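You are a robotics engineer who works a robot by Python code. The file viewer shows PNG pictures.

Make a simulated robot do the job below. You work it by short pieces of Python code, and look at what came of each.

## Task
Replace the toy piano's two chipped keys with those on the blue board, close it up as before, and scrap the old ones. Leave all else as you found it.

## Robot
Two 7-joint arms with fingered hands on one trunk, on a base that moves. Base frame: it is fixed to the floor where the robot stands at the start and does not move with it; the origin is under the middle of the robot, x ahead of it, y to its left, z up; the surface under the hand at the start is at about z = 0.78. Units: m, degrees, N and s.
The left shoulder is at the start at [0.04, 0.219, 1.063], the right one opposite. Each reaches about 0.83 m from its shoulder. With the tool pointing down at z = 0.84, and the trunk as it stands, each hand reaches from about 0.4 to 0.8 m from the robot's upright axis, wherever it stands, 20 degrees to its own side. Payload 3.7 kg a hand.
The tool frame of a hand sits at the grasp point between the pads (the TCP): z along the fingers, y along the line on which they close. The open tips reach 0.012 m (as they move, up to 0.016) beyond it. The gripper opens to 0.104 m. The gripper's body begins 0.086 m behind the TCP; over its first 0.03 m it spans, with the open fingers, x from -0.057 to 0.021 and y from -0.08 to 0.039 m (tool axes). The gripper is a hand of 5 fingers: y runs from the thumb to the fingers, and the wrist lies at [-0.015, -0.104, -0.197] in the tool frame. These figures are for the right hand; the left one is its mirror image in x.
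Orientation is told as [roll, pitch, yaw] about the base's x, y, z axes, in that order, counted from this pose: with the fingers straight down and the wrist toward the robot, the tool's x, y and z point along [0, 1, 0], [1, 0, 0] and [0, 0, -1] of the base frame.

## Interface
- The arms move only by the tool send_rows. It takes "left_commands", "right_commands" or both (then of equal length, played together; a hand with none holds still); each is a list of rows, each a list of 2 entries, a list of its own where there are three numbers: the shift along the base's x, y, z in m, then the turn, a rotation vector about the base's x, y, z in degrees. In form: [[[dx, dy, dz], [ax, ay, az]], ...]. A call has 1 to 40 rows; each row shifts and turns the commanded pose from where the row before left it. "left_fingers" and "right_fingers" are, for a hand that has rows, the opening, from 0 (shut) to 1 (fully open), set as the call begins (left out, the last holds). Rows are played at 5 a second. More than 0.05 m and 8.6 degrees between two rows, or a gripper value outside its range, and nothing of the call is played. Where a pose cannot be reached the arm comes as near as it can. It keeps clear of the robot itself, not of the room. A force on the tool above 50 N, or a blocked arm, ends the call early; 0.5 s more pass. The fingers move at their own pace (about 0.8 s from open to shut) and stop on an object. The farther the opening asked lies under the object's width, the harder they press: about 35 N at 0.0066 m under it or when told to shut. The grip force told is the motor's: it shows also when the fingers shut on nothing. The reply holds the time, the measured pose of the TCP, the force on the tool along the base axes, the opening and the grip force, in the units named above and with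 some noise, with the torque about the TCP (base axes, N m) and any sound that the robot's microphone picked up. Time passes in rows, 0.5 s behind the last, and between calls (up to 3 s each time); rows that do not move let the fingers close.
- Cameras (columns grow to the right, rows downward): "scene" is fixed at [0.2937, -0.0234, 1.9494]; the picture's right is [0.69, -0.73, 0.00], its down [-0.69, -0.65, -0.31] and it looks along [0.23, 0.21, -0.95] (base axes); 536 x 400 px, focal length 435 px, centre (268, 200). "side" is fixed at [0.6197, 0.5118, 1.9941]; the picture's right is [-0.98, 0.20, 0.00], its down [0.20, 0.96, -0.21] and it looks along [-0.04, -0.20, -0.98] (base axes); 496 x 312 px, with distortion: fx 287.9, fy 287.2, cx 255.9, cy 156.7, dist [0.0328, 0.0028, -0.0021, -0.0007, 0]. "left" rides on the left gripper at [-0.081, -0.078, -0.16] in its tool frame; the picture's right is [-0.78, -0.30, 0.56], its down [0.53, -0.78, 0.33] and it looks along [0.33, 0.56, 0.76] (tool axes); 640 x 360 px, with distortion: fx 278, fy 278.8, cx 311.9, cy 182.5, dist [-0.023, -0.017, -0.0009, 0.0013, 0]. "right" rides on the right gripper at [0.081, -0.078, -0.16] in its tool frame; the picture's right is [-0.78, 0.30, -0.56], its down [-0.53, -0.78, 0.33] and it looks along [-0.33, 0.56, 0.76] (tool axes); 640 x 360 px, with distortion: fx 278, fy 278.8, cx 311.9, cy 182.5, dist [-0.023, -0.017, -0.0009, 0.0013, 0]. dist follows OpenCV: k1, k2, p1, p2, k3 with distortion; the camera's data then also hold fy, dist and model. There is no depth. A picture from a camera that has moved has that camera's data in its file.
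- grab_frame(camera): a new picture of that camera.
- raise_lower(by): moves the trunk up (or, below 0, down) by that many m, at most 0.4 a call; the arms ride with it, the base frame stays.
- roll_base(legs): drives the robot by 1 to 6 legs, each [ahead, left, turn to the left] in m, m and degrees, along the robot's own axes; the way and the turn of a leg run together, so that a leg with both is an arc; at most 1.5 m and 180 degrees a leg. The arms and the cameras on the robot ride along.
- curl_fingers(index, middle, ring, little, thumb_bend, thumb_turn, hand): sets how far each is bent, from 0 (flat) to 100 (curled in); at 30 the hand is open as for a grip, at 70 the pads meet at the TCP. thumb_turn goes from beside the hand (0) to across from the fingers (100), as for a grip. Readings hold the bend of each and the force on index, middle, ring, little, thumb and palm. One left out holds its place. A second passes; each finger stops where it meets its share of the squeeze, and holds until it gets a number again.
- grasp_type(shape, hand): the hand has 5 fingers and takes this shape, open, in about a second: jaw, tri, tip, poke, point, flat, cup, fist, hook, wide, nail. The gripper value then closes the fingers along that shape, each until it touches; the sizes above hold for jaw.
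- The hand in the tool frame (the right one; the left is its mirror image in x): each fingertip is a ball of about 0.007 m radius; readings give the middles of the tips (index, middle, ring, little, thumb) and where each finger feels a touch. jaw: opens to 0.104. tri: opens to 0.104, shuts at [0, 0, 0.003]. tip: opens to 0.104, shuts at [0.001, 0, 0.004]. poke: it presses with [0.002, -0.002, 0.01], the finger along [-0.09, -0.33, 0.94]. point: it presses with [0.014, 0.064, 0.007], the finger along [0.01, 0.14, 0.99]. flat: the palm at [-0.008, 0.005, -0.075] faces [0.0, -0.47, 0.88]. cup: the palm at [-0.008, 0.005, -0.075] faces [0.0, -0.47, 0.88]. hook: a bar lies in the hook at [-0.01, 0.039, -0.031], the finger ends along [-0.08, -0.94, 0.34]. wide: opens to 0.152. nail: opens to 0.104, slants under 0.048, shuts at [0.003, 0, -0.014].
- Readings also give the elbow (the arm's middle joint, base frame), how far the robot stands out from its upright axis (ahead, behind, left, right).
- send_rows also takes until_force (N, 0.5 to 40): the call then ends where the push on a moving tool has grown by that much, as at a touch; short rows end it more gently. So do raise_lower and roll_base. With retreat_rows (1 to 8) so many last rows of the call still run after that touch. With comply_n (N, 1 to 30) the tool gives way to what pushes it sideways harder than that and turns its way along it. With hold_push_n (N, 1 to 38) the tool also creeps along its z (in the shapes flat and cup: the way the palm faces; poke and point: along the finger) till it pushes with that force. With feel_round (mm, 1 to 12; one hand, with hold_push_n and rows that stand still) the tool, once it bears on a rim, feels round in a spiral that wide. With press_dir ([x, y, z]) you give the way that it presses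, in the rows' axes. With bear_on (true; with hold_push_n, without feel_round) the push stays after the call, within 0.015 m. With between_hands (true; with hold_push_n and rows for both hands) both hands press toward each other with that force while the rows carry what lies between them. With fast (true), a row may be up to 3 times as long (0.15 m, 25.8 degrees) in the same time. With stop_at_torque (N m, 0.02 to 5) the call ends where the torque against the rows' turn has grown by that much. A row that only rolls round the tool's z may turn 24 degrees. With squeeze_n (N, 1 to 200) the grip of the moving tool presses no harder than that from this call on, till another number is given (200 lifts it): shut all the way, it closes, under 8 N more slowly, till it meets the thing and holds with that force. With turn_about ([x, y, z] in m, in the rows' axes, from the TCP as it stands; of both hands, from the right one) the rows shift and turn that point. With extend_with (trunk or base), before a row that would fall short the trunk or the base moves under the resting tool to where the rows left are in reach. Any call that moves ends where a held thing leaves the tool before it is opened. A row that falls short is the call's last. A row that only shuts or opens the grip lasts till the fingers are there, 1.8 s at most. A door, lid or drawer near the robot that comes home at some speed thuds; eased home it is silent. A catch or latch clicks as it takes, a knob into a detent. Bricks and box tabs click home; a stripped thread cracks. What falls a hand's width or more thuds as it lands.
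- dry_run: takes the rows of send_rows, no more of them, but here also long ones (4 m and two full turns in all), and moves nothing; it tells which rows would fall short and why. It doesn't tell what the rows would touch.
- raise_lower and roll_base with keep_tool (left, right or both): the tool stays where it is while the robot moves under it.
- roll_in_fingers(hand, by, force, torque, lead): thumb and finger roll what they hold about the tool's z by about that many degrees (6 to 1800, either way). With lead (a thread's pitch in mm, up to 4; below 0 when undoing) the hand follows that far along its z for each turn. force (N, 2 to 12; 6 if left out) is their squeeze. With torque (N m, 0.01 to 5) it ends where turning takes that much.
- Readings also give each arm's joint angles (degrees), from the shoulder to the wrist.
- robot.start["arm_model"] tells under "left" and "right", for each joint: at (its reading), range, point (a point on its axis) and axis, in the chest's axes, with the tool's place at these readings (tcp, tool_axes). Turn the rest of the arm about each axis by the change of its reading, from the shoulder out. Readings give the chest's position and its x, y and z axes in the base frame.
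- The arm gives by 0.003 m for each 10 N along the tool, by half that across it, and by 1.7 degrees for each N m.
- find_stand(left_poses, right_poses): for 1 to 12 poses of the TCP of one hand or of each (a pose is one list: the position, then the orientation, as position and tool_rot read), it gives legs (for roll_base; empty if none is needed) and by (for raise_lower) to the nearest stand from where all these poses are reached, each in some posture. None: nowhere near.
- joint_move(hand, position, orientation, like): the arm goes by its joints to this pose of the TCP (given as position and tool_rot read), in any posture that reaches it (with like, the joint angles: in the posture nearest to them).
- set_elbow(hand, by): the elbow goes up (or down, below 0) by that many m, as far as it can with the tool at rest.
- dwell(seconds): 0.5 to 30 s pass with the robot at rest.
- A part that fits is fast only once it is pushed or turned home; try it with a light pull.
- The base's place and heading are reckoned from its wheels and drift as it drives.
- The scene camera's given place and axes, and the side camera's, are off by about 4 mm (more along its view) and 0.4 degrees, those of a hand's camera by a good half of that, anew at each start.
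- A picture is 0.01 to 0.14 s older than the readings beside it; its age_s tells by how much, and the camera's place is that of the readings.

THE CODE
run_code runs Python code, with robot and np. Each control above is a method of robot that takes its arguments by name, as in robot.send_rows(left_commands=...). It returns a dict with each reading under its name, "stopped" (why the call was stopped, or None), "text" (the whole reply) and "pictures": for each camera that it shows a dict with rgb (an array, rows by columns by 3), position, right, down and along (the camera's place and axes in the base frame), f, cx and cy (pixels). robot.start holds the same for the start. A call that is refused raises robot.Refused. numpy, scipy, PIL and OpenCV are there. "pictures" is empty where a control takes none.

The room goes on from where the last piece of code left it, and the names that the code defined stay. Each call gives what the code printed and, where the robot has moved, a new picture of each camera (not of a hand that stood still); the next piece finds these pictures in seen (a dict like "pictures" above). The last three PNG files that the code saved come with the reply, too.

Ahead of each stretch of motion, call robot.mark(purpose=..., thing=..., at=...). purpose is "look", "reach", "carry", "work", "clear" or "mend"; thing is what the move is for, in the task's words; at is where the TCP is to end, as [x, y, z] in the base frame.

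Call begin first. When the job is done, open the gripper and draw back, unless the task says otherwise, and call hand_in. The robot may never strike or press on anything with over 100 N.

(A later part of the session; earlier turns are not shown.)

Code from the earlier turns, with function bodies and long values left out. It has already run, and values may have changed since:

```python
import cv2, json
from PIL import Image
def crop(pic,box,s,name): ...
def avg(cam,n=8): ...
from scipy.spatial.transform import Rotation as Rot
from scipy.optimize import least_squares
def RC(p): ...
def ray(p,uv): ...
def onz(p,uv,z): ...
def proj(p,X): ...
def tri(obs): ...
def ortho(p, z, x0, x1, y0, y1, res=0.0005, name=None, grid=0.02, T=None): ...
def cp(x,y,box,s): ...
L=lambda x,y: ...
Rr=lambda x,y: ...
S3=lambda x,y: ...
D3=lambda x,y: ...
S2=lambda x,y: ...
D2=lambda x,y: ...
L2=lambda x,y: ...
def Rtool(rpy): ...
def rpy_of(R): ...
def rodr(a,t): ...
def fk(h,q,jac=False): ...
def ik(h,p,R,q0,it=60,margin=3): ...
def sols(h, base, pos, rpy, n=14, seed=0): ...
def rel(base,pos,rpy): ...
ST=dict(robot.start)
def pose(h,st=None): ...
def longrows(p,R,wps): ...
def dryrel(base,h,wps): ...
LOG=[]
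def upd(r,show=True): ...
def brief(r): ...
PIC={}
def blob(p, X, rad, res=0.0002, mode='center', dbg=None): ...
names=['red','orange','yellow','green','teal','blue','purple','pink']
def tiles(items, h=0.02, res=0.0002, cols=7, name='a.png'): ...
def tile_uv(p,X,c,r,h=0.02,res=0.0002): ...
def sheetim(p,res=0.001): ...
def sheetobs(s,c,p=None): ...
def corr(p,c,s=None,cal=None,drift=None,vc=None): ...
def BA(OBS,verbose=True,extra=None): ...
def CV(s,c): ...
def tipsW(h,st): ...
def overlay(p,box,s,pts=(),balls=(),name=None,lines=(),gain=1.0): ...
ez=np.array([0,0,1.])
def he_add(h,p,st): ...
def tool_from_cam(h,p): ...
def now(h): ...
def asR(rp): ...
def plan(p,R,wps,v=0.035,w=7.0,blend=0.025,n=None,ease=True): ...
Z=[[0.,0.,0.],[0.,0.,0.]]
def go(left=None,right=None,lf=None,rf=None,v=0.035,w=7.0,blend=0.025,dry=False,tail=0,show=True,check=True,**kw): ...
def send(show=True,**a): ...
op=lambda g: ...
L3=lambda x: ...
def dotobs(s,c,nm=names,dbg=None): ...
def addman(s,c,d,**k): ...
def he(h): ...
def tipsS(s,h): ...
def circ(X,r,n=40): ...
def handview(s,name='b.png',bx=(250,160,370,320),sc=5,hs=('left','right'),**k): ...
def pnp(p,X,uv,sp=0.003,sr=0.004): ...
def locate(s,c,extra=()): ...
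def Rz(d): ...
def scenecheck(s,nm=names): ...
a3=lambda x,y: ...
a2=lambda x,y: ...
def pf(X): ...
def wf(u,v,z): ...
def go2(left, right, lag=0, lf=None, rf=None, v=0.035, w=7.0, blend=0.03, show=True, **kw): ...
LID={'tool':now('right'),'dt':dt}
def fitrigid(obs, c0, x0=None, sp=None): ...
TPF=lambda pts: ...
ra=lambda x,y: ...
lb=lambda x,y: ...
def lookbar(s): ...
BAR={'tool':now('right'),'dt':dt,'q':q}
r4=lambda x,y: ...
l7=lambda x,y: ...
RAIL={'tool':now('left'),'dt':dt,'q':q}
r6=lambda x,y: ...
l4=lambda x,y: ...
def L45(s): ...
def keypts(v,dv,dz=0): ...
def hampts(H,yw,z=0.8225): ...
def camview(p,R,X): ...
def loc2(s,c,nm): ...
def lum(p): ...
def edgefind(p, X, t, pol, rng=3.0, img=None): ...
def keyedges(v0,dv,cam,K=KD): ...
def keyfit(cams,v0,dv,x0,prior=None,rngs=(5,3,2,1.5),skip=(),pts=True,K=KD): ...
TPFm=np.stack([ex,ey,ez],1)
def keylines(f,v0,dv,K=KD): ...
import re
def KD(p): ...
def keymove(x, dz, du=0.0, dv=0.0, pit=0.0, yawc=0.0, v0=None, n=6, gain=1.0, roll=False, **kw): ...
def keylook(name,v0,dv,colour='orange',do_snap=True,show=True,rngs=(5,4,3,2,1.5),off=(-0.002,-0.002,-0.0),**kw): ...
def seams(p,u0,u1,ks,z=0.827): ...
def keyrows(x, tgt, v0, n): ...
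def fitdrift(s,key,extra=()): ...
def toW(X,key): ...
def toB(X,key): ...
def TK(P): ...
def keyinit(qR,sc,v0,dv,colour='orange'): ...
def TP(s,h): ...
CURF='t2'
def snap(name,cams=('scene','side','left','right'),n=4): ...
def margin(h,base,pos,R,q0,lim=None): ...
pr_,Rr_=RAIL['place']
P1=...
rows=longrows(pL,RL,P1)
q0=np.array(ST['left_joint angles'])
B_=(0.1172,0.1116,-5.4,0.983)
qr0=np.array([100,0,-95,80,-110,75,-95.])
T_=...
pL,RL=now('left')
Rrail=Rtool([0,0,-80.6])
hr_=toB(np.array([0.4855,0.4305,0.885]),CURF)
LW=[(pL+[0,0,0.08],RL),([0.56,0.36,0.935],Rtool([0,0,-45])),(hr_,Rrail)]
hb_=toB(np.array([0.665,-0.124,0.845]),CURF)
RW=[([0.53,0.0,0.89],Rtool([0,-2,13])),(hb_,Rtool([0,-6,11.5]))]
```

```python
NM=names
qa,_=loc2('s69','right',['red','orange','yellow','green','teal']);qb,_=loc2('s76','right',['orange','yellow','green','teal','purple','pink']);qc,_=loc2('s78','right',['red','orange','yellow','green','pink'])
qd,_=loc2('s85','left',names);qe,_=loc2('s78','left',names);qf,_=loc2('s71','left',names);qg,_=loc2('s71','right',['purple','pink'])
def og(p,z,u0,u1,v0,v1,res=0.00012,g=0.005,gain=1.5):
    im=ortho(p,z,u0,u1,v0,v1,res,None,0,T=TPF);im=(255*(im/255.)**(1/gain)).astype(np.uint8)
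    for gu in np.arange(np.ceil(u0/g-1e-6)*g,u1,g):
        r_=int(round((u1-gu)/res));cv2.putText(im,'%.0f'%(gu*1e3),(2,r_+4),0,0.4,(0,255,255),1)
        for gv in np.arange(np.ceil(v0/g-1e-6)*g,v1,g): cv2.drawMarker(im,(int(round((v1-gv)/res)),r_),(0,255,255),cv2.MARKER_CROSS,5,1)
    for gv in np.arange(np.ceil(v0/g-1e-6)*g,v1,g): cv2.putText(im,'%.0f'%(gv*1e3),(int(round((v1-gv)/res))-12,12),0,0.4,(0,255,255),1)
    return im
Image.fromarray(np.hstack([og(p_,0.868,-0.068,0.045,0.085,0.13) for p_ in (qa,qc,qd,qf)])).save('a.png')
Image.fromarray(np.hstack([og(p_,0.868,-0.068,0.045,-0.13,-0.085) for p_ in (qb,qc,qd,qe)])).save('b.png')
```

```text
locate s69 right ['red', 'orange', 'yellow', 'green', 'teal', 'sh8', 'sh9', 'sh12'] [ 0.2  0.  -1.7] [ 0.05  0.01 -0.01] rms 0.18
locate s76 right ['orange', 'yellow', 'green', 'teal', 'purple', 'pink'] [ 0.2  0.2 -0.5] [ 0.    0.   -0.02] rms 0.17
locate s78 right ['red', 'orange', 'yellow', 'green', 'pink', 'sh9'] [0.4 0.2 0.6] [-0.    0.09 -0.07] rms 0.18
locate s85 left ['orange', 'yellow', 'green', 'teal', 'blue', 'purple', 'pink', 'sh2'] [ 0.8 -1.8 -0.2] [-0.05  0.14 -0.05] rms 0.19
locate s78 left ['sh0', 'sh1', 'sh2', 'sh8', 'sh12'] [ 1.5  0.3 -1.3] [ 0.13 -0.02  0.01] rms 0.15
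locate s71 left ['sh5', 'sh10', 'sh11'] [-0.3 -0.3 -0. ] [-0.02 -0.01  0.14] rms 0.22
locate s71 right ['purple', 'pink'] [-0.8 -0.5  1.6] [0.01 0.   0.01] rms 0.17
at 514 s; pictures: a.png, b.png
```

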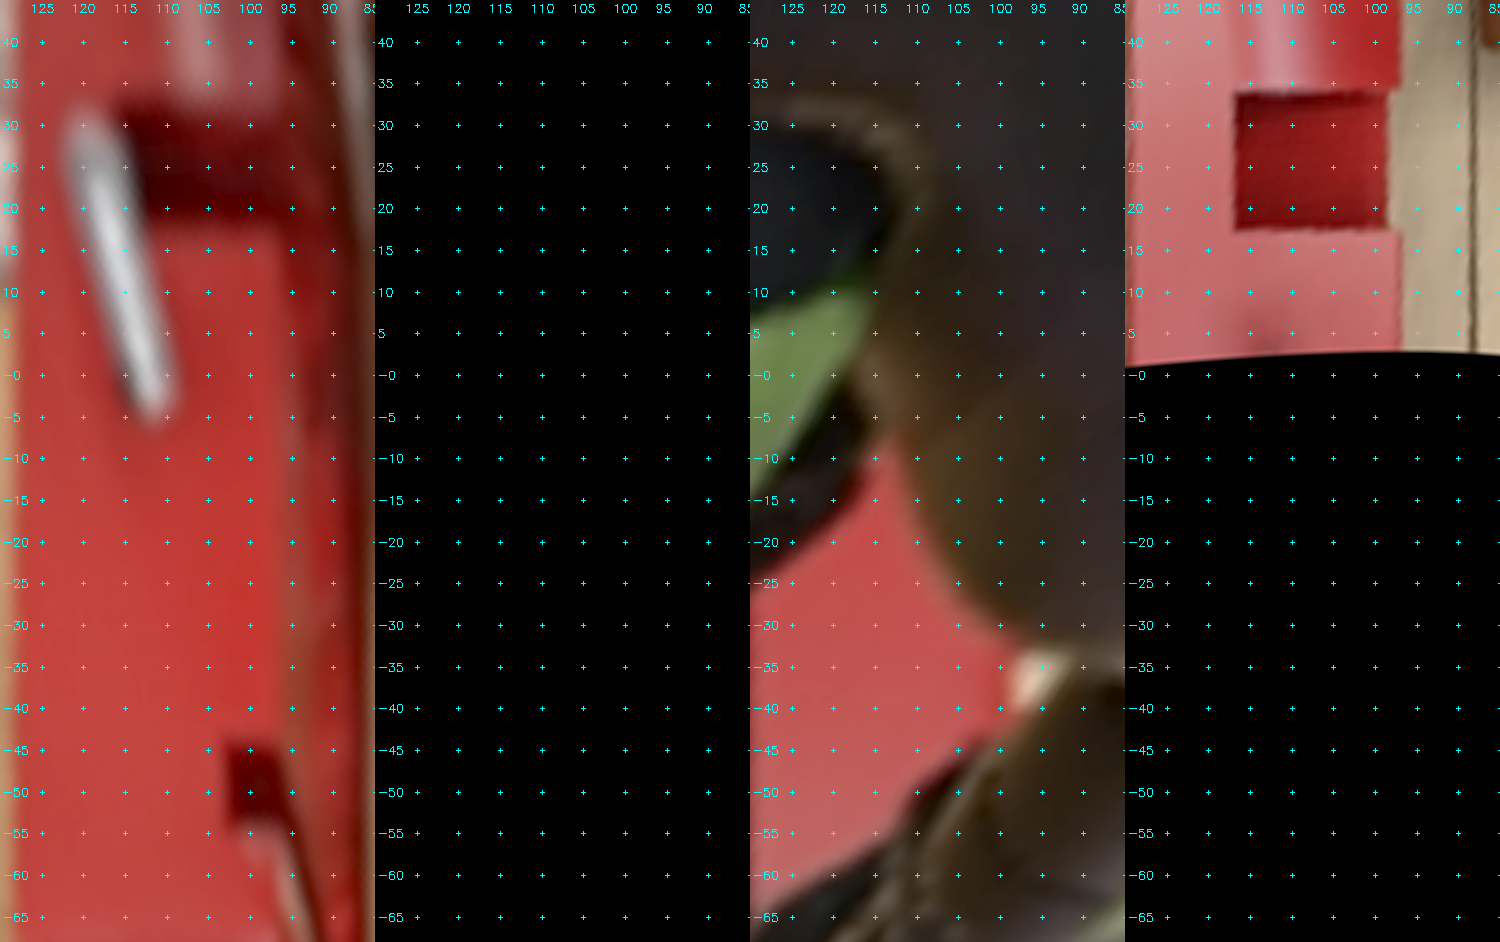

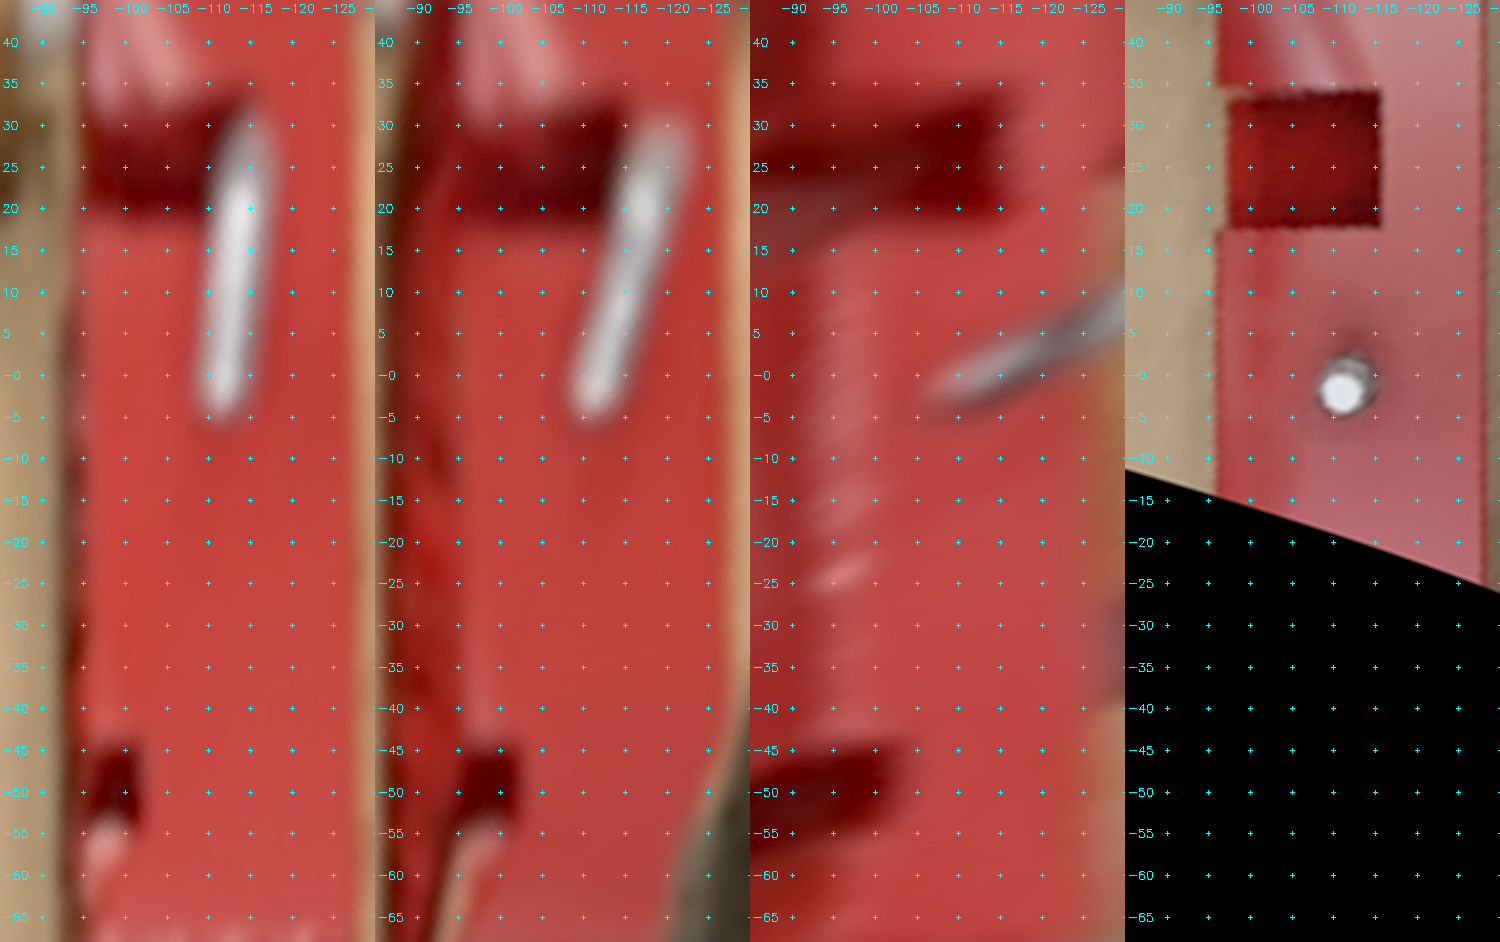

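```python
qd,dd=loc2('s85','left',names)
RC0=np.array([0.4855,0.4305,0.0]);rd=Rz(9.3)[:,0];rn=Rz(9.3)[:,1]
def TR(P): return RC0+P[:,:1]*rd+P[:,1:2]*rn+P[:,2:]*ez
q60,_=loc2('s60','right',['yellow','green','teal'])
ims=[ortho(p_,0.814,-0.115,0.115,-0.025,0.025,0.00025,None,0.01,T=TR) for p_ in (qd,q60,qf,CV('s71','scene'),CV('s84','side'),CV('s85','side'))]
Image.fromarray((255*(np.hstack(ims)/255.)**0.6).astype(np.uint8)).save('a.png')
overlay(qd,(290,160,500,320),6,name='b.png',gain=1.8)
print(TP('s85','left')[0]+dd)
```

```text
locate s85 left ['orange', 'yellow', 'green', 'teal', 'blue', 'purple', 'pink', 'sh2'] [ 0.8 -1.8 -0.2] [-0.05  0.14 -0.05] rms 0.19
locate s60 right ['yellow', 'green', 'teal', 'sh4', 'sh8', 'sh9', 'sh12'] [ 0.3  0.2 -1.4] [ 0.06  0.03 -0.02] rms 0.11
[0.4855 0.4303 0.8849]
at 514 s; pictures: a.png, b.png
```

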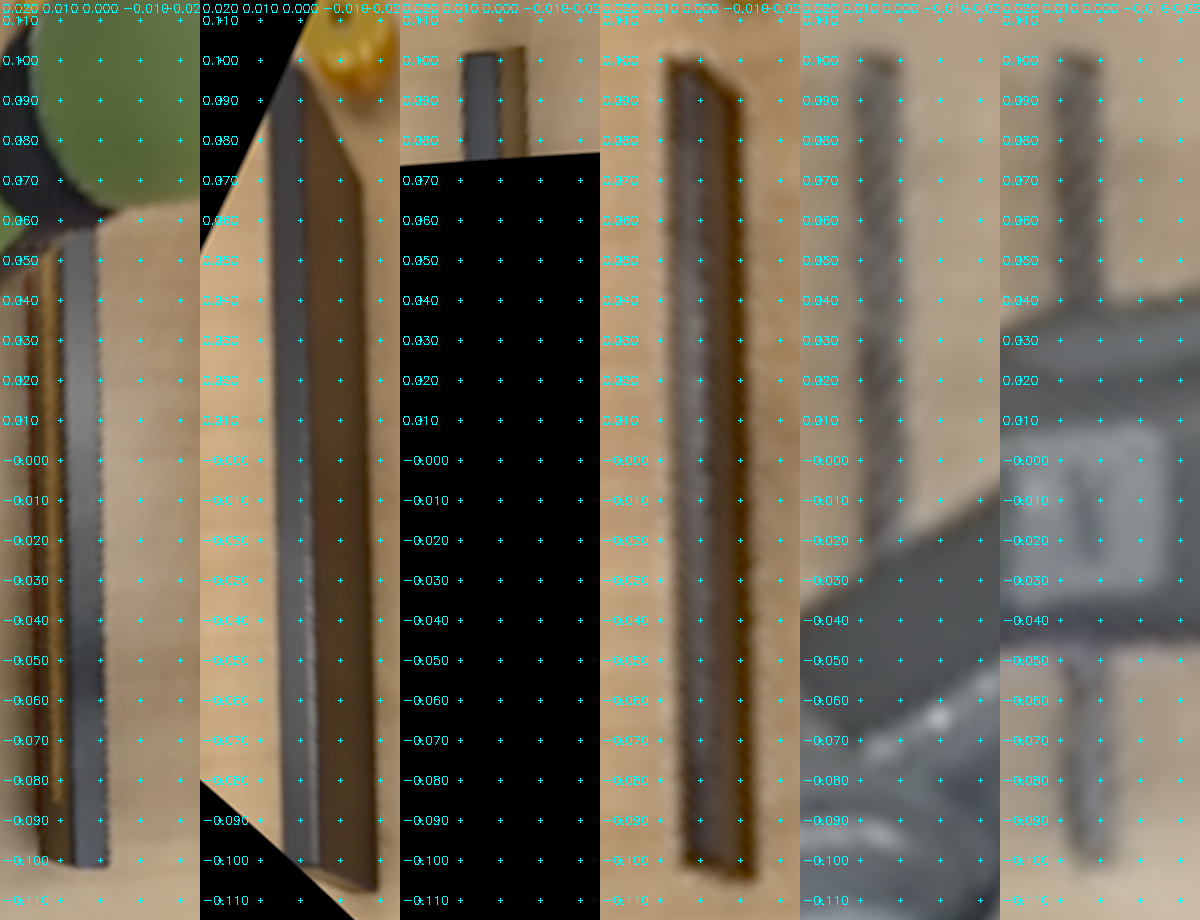

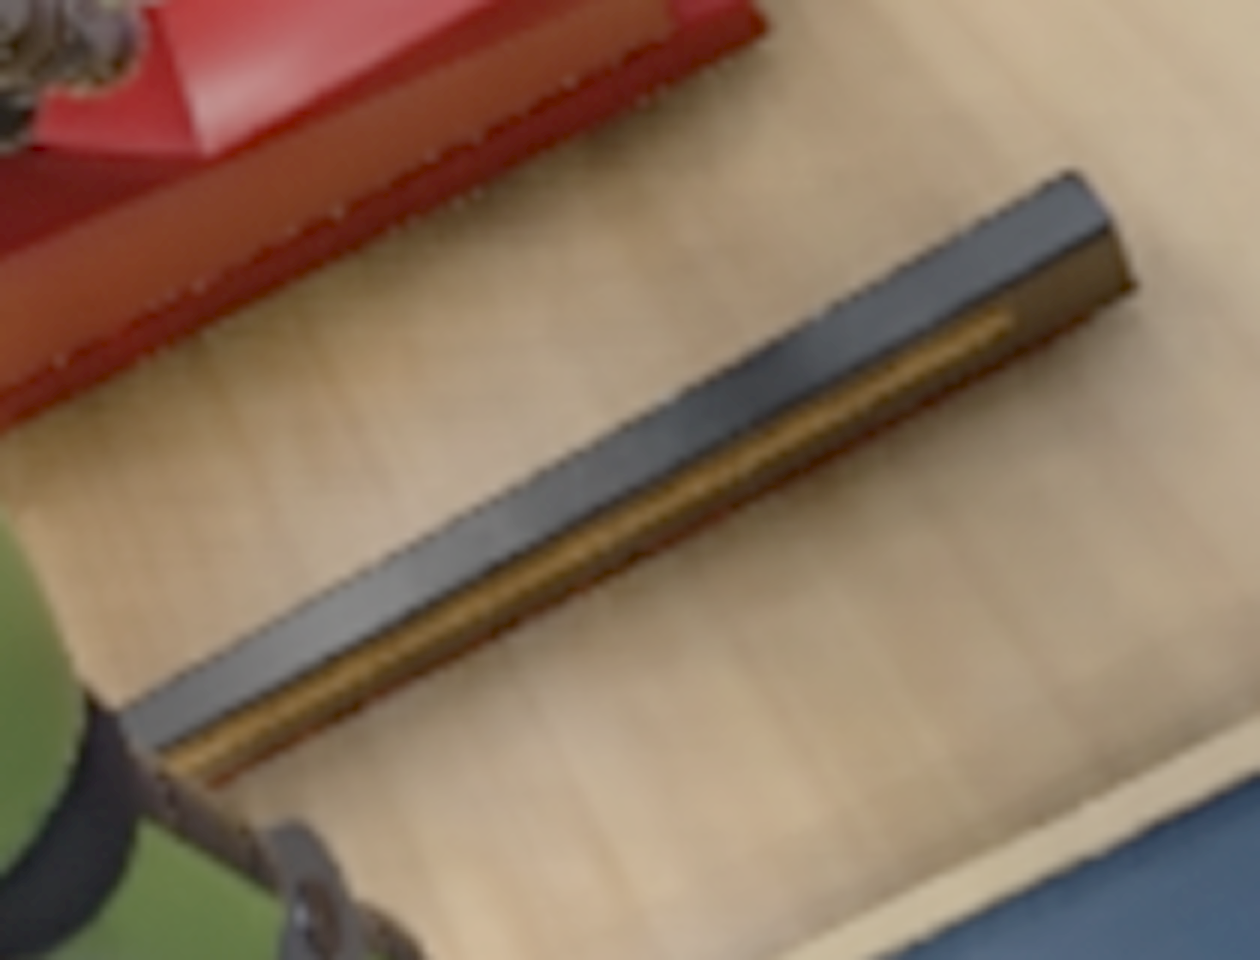

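```python
grw=RC0+0.0034*rn+[0,0,0.8058];gr2=toB(grw-dd,CURF)
r=go(left=[(gr2+[0,0,0.035],[0,0,-79.6]),(gr2,[0,0,-79.6])],lf=op(0.026),v=0.014,show=False)
print(ST['left_position'],ST['left_finger_gap'],ST['left_finger forces'])
snap('s86',('left',),n=4)
t=TP('s86','left')[0]+dd;print((t-grw)@rd,(t-grw)@rn,t[2])
Image.fromarray(np.hstack([(255*(ortho(CV('s86','left'),0.8125,-0.115,0.04,-0.025,0.025,0.00025,None,0.01,T=TR)/255.)**0.6).astype(np.uint8),overlay(CV('s86','left'),(260,145,415,300),4,gain=1.8)])).save('a.png')
t=TP('s86','left')[0];print('uncorrected',(t-RC0)@rd,(t-RC0)@rn)
```

```text
[0.4854, 0.4358, 0.8054] 0.0258 [0.1, 0.1, 0.1, 0.0, 0.0, 0.0]
-0.0005096141014572812 -0.0005612381931687135 0.8037400474435301
uncorrected -0.0009742291922377436 0.004696664098484539
at 519 s; pictures: scene, left, side, a.png
```

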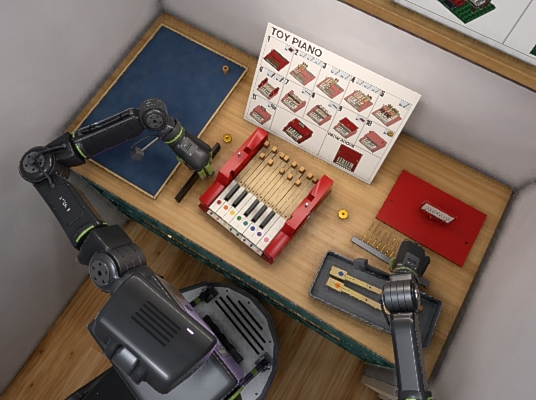

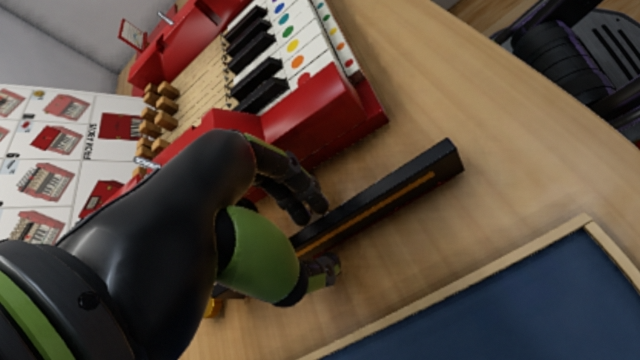

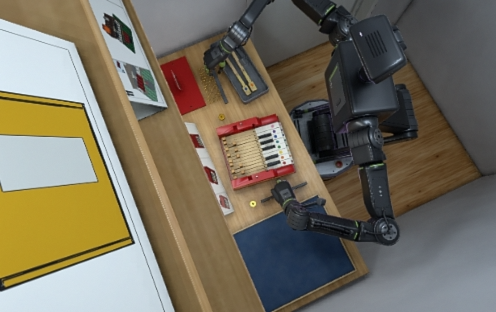

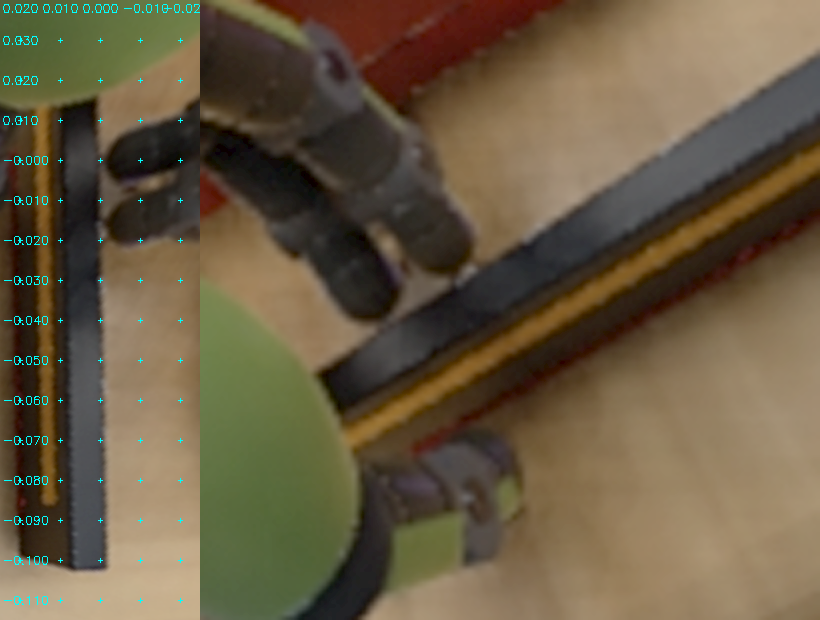

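```python
r=send(left_commands=[Z]*3,left_fingers=0.0,squeeze_n=10,show=False)
print(ST['left_finger_gap'],ST['left_finger forces'],ST['left_touch'])
assert ST['left_finger forces'][4]>6 and min(ST['left_finger forces'][:2])>2
snap('s87',('left',),n=4)
pL,RL=now('left')
Rn=Rz(4.95+79.6)@RL
hv=toB(wf(-0.0495,0,0.903),CURF)
LW=[(pL+[0,0.004,0.11],RL),([0.51,0.36,0.94],Rz(40)@RL),(hv+[0,0.01,0.033],Rn),(hv,Rn)]
robot.mark(purpose='carry',thing='black front rail into its slots',at=[float(x) for x in wf(-0.0495,0,0.86)])
r=go(left=LW,blend=0.03,squeeze_n=10)
snap('s88',n=6)
```

```text
0.0071 [5.0, 4.4, 0.0, 0.0, 9.3, 0.1] [[-0.0089, 0.004, 0.0043], [0.0089, 0.005, 0.003], None, None, [-0.0001, -0.005, 0.0034]]
t 525.6 stopped: None
  left [0.5455, 0.2424, 0.9057] [0.2, 0.0, 5.0] F [0.2, 0.1, -0.5] T [-0.01, 0.0, -0.01] gap 0.0073 gf 9.7 ff [4.8, 4.3, 0.0, 0.1, 9.2, 0.1] 
     q [-40.9, 133.8, 62.7, 129.2, 84.3, -76.6, 90.1] el [0.3539, 0.5278, 1.1492]
  right [0.6666, -0.1229, 0.8453] [-0.1, -5.8, 11.7] F [0.2, -0.1, -0.6] T [-0.03, 0.0, -0.01] gap 0.0204 gf 0.1 ff [0.0, 0.0, 0.0, 0.1, 0.1, 0.0] 
     q [101.7, 50.0, -96.1, 101.9, -109.7, 57.2, -137.3] el [0.3317, -0.3595, 1.0207]
  > left_touch: [[-0.0092, 0.0042, 0.0045], [0.0094, 0.0054, 0.0029], -, -, [-0.0005, -0.0048, 0.0033]]
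  > left joints allow a turn about the tool's z of: [170.0, -40.0]
  > stops so far: 1
at 526 s; pictures: scene, left, side
```

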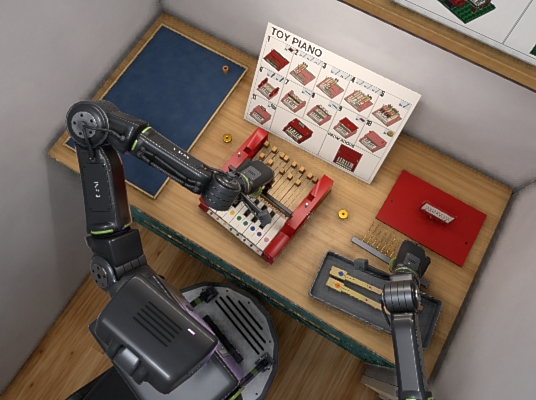

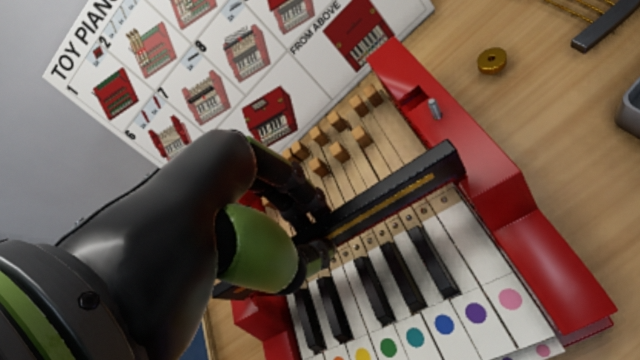

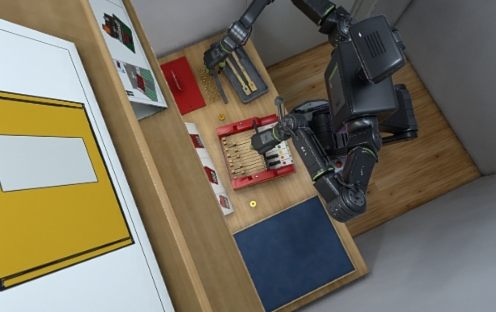

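```python
def bodyfit(views,c0,x0,prior,rngs=(4,3,2,1.5),pts=(),verbose=True):
    # views: list of (pic, [(A,B,n,pol,tag)]) in piano coordinates of the seated part; x in piano axes about c0
    C0=wf(*c0);f=lambda x,X:Rot.from_rotvec(TPFm@x[3:]).apply(np.array(X)-C0)+C0+TPFm@x[:3]
    x=np.array(x0,float)
    for rg in rngs:
        O=[];Rm=Rot.from_rotvec(TPFm@x[3:]).as_matrix()
        for p,E in views:
            L=np.log(p['rgb'].astype(np.float32).mean(2)+20)*100
            for A,B,n,pol,tag in E:
                A=wf(*A);B=wf(*B);t=(B-A)/np.linalg.norm(B-A)
                for fr in np.linspace(0,1,n):
                    X=A+fr*(B-A);e=edgefind(p,f(x,X),Rm@t,None if pol is None else Rm@TPFm@np.array(pol,float),rg,L)
                    if e: O.append((p,X,e[0],e[1],tag))
        def res(x):
            r=[(proj(p,f(x,X))[0]-uv)@n/0.4 for p,X,uv,n,_ in O]
            for p,X,uv,sg in pts: r+=list((proj(p,f(x,wf(*X)))[0]-uv)/sg)
            return np.r_[r,(x-prior[0])/prior[1]]
        r=least_squares(res,x,x_scale=0.001,loss='soft_l1',f_scale=1.5);x=r.x
    tg_={}
    for o,e in zip(O,r.fun): tg_.setdefault(o[4],[]).append(e*0.4)
    if verbose:
        print({k:(len(v),round(float(np.mean(v)),2),round(float(np.std(v)),2)) for k,v in tg_.items()},[(proj(p,f(x,wf(*X)))[0]-uv).round(1).tolist() for p,X,uv,sg in pts])
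        sg=np.sqrt(np.diag(np.linalg.inv(r.jac.T@r.jac)))
        print('shift mm',(x[:3]*1e3).round(2),'roll,pitch,yaw',np.degrees(x[3:]).round(2),' sd',(sg[:3]*1e3).round(2),np.degrees(sg[3:]).round(2))
    return x,(lambda X:f(x,wf(*X)))
def boxlines(f,u0,u1,v0,v1,z0,z1,nv=7):
    L=[]
    for u in(u0,u1):
        for z in(z0,z1): L.append([f((u,v,z)) for v in np.linspace(v0,v1,nv)])
    for v in(v0,v1): L.append([f(X) for X in((u0,v,z0),(u1,v,z0),(u1,v,z1),(u0,v,z1),(u0,v,z0))])
    return L
qL,dL=loc2('s88','left',names)
Image.fromarray(np.vstack([overlay(PIC[s_]['left'],(300,125,490,255),5,gain=1.8) for s_ in('s87','s88')])).save('a.png')
overlay(qL,(190,260,310,320),6,gain=2,name='b.png')
print(pf(TP('s88','left')[0]+dL),rpy_of(TP('s88','left')[1]))
t87=TP('s87','left')[0];print((t87-RC0)@rd,(t87-RC0)@rn,t87[2])
```

```text
locate s88 left ['teal', 'blue', 'purple', 'pink', 'sh0', 'sh1', 'sh5', 'sh6', 'sh7', 'sh11', 'sh12'] [0.9 1.2 0. ] [ 0.09 -0.08  0.08] rms 0.31
[-0.0506 -0.0009  0.9045] [0.1144 0.2149 5.0222]
0.00013192346206661085 0.005330214473554414 0.8042353863836156
at 526 s; pictures: a.png, b.png
```

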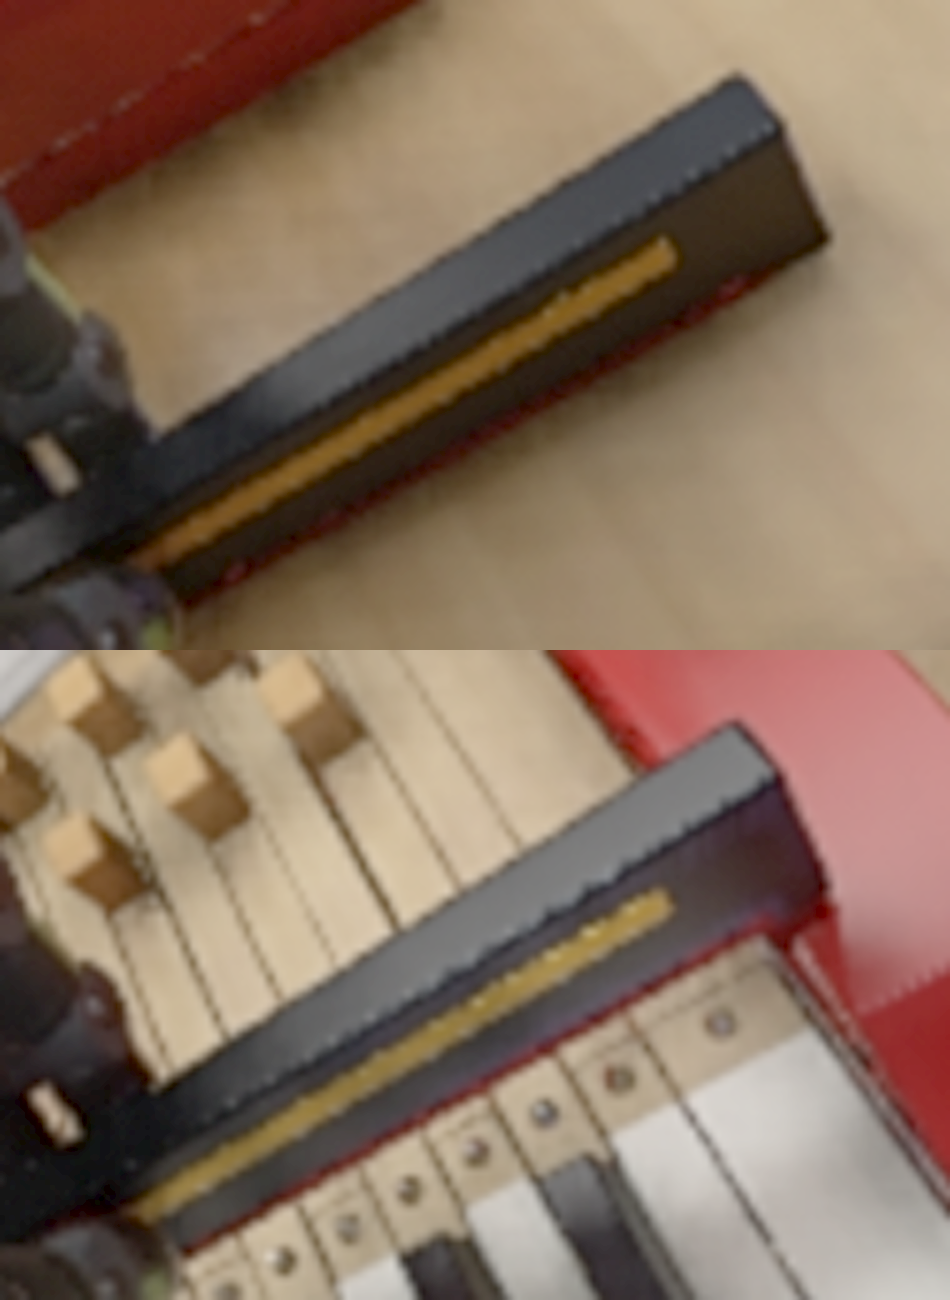

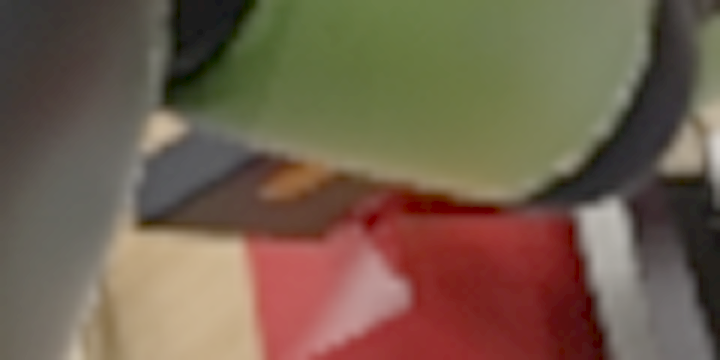

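```python
UR=-0.0495;zt=0.868;zb=zt-0.0325;hL=0.1015
ER=[((UR+.004,-0.097,zt),(UR+.004,-0.025,zt),8,(1,0,0),'tb'),((UR-.004,-0.097,zt),(UR-.004,-0.025,zt),8,(1,0,0),'tf'),
    ((UR-.002,-hL,zt),(UR+.002,-hL,zt),3,(0,-1,0),'te'),((UR-.004,-hL,zt-0.005),(UR-.004,-hL,zb+0.005),5,(0,-1,0),'ve'),
    ((UR-.004,hL,zt-0.004),(UR-.004,hL,zb+0.006),5,(0,1,0),'vl'),((UR-.004,0.085,zt),(UR-.004,0.098,zt),3,(1,0,0),'tfl'),
    ((UR-.004,-0.1,zb),(UR-.004,-0.097,zb),2,(0,0,-1),'bf')]
def movecam(p,R,t):
    q=dict(p);q['position']=R@p['position']+t;q['right'],q['down'],q['along']=RC(p)@R.T;return q
Rm=Rz(4.95-(10.4-90));p87=movecam(CV('s87','left'),Rm,wf(UR,0,zt)-Rm@(RC0+0.0047*rn-0.0005*rd+[0,0,0.8125]))
c0=(UR,0,0.86);sp=np.array([.002,.002,.001,.02,.03,.02])
x87,f87=bodyfit([(p87,ER)],c0,np.zeros(6),(np.zeros(6),sp))
x0=np.array([-0.0005,-0.0015,0.0445,0,0,0]);x88,f88=bodyfit([(qL,ER)],c0,x0,(x0,sp))
for nm,X in(('R',(UR,-hL,zb)),('L',(UR,hL,zb))): print(nm,((pf(f87(X))-X)*1e3).round(1),((pf(f88(X))-X)*1e3).round(1))
def slotl(u0,u1,v0,v1,z=0.868): return [wf(u0,v0,z),wf(u0,v1,z),wf(u1,v1,z),wf(u1,v0,z)]
SL=[slotl(-0.0545,-0.0445,-0.096,-0.1027),slotl(-0.0545,-0.0445,0.0965,0.103),slotl(0.0177,0.034,-0.096,-0.1157),slotl(0.0177,0.034,0.0965,0.1168)]
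overlay(qL,(200,70,490,320),4,lines=boxlines(f88,UR-.004,UR+.004,-hL,hL,zb,zt)+SL,gain=1.8,name='a.png')
```

```text
{'tb': (8, -0.26, 0.21), 'tf': (8, 0.19, 0.11), 'te': (3, -0.16, 0.04), 've': (5, 0.1, 0.11), 'vl': (5, 0.0, 0.28), 'tfl': (3, -0.03, 0.36), 'bf': (2, -0.18, 0.01)} []
shift mm [-1.86  1.37  1.96] roll,pitch,yaw [-0.22  2.44 -0.61]  sd [0.32 0.18 0.76] [0.37 0.45 0.19]
{'tb': (8, -0.42, 0.36), 'tf': (8, 0.33, 0.26), 'te': (3, -0.22, 0.09), 've': (5, 0.14, 0.1), 'vl': (5, 0.0, 0.23), 'tfl': (3, -0.02, 0.3), 'bf': (1, -0.37, 0.0)} []
shift mm [-2.29 -0.39 46.2 ] roll,pitch,yaw [-0.51  2.19 -0.17]  sd [0.33 0.18 0.78] [0.38 0.58 0.2 ]
R [-4.   1.3  2.4] [-3.5 -0.6 47.1]
L [-1.8  1.3  1.6] [-2.9 -0.6 45.3]
at 526 s; pictures: a.png
```

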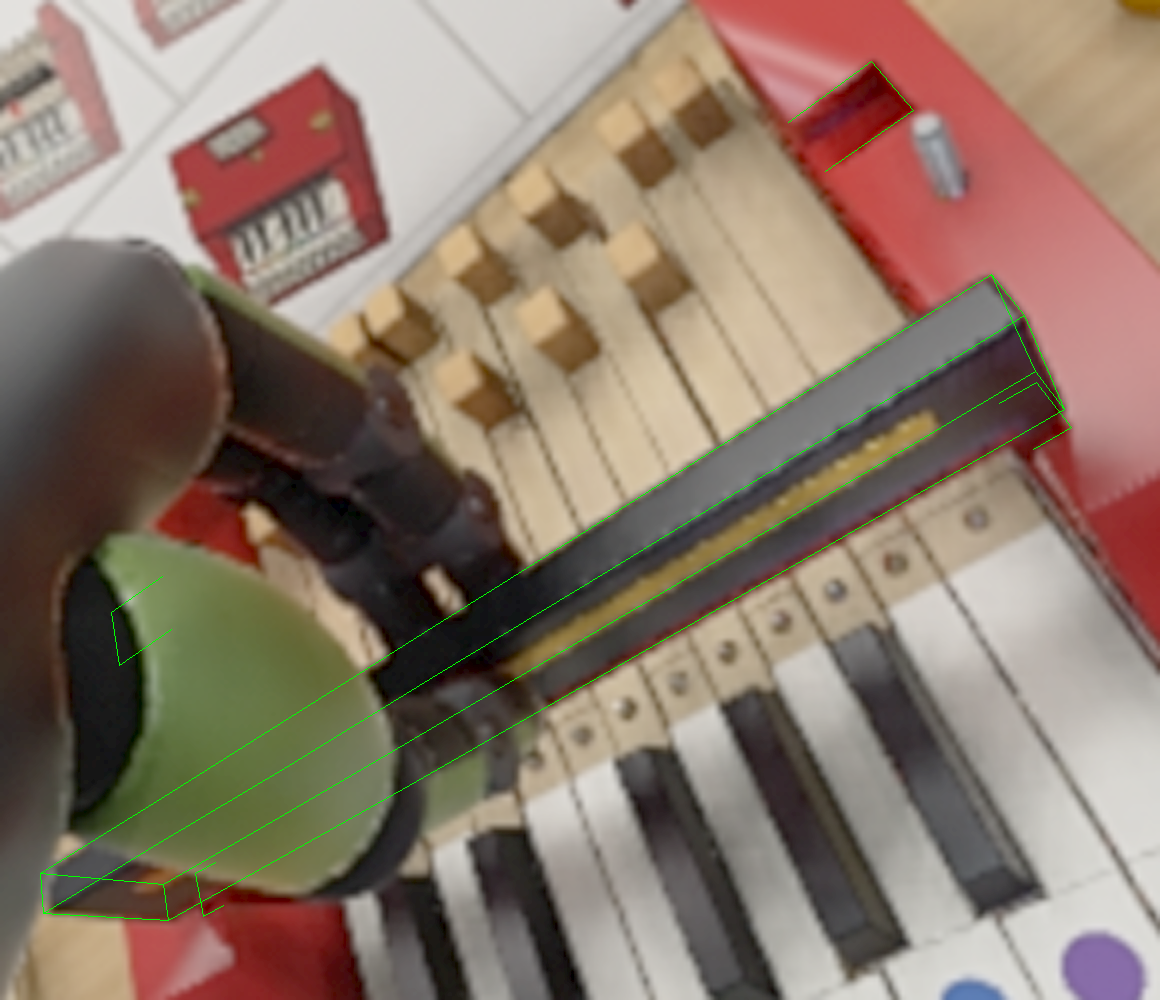

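```python
def mkER(H,hL,th,left=True):
    zb=zt-H;E=[((UR+th,-0.097,zt),(UR+th,-0.025,zt),8,(1,0,0),'tb'),((UR-th,-0.097,zt),(UR-th,-0.025,zt),8,(1,0,0),'tf'),
    ((UR-.002,-hL,zt),(UR+.002,-hL,zt),3,(0,-1,0),'te'),((UR-th,-hL,zt-0.005),(UR-th,-hL,zb+0.005),5,(0,-1,0),'ve'),
    ((UR-th,-0.1,zb),(UR-th,-0.097,zb),2,(0,0,-1),'bf')]
    if left: E+=[((UR-th,hL,zt-0.004),(UR-th,hL,zb+0.006),5,(0,1,0),'vl'),((UR-th,0.085,zt),(UR-th,0.098,zt),3,(1,0,0),'tfl')]
    return E
tT=wf(UR,0,zt)-Rm@(RC0+0.0047*rn-0.0005*rd+[0,0,0.8125])
p86=movecam(CV('s86','left'),Rm,tT);p85=movecam(CV('s85','left'),Rm,tT)
Image.fromarray(np.vstack([np.hstack([overlay(PIC[s_]['left'],(400,125,480,195),8,gain=1.8),overlay(PIC[s_]['left'],(195,255,275,325),8,gain=2)]) for s_ in('s86','s87')])).save('a.png')
for H in (0.0325,0.031,0.030):
  for th in (0.004,):
    print(H,th)
    bodyfit([(p86,mkER(H,0.1015,th))],c0,np.zeros(6),(np.zeros(6),sp));bodyfit([(p87,mkER(H,0.1015,th))],c0,np.zeros(6),(np.zeros(6),sp))
x,f=bodyfit([(RAIL['q'],mkER(0.031,0.1015,0.004)[:3])],c0,np.zeros(6),(np.zeros(6),np.array([.002,.002,.0003,.002,.002,.02])))
overlay(RAIL['q'],(200,70,490,320),4,gain=1.8,name='b.png')
```

```text
0.0325 0.004
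{'tb': (8, -0.2, 0.21), 'tf': (8, 0.16, 0.12), 'te': (3, -0.16, 0.05), 've': (5, 0.1, 0.04), 'bf': (2, -0.15, 0.03), 'vl': (3, -0.01, 0.07), 'tfl': (3, -0.07, 0.41)} []
shift mm [-0.4  -0.17  1.27] roll,pitch,yaw [-0.09  0.25 -0.16]  sd [0.32 0.18 0.73] [0.36 0.42 0.18]
{'tb': (8, -0.26, 0.21), 'tf': (8, 0.19, 0.11), 'te': (3, -0.16, 0.04), 've': (5, 0.1, 0.11), 'bf': (2, -0.18, 0.01), 'vl': (5, 0.0, 0.28), 'tfl': (3, -0.03, 0.36)} []
shift mm [-1.86  1.37  1.96] roll,pitch,yaw [-0.22  2.44 -0.61]  sd [0.32 0.18 0.76] [0.37 0.45 0.19]
0.031 0.004
{'tb': (8, -0.25, 0.22), 'tf': (8, 0.16, 0.11), 'te': (3, -0.26, 0.05), 've': (5, 0.16, 0.04), 'bf': (2, -0.33, 0.04), 'vl': (3, 0.03, 0.19), 'tfl': (3, 0.01, 0.41)} []
shift mm [-0.51 -0.1   1.26] roll,pitch,yaw [-0.25  1.04 -0.26]  sd [0.33 0.18 0.75] [0.38 0.47 0.19]
{'tb': (8, -0.32, 0.22), 'tf': (8, 0.2, 0.1), 'te': (3, -0.26, 0.03), 've': (5, 0.16, 0.06), 'bf': (2, -0.36, 0.0), 'vl': (4, 0.01, 0.16), 'tfl': (3, 0.03, 0.38)} []
shift mm [-2.03  1.45  2.07] roll,pitch,yaw [-0.35  3.28 -0.71]  sd [0.33 0.18 0.79] [0.39 0.51 0.21]
0.03 0.004
{'tb': (8, -0.28, 0.23), 'tf': (8, 0.16, 0.11), 'te': (3, -0.32, 0.04), 've': (5, 0.2, 0.08), 'bf': (2, -0.46, 0.03), 'vl': (3, 0.05, 0.25), 'tfl': (3, 0.06, 0.4)} []
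shift mm [-0.6  -0.05  1.29] roll,pitch,yaw [-0.37  1.58 -0.34]  sd [0.34 0.19 0.77] [0.41 0.53 0.21]
{'tb': (8, -0.36, 0.22), 'tf': (8, 0.21, 0.1), 'te': (3, -0.32, 0.03), 've': (5, 0.2, 0.07), 'bf': (2, -0.5, 0.02), 'vl': (4, 0.01, 0.19), 'tfl': (3, 0.08, 0.39)} []
shift mm [-2.11  1.51  2.09] roll,pitch,yaw [-0.48  3.81 -0.8 ]  sd [0.35 0.19 0.82] [0.41 0.57 0.22]
{'tb': (7, -0.39, 0.22), 'tf': (8, 0.36, 0.35), 'te': (3, -0.01, 0.03)} []
shift mm [-0.36 -0.96  0.09] roll,pitch,yaw [-0.02 -0.02  0.29]  sd [0.27 0.12 0.31] [0.12 0.12 0.21]
at 526 s; pictures: a.png, b.png
```

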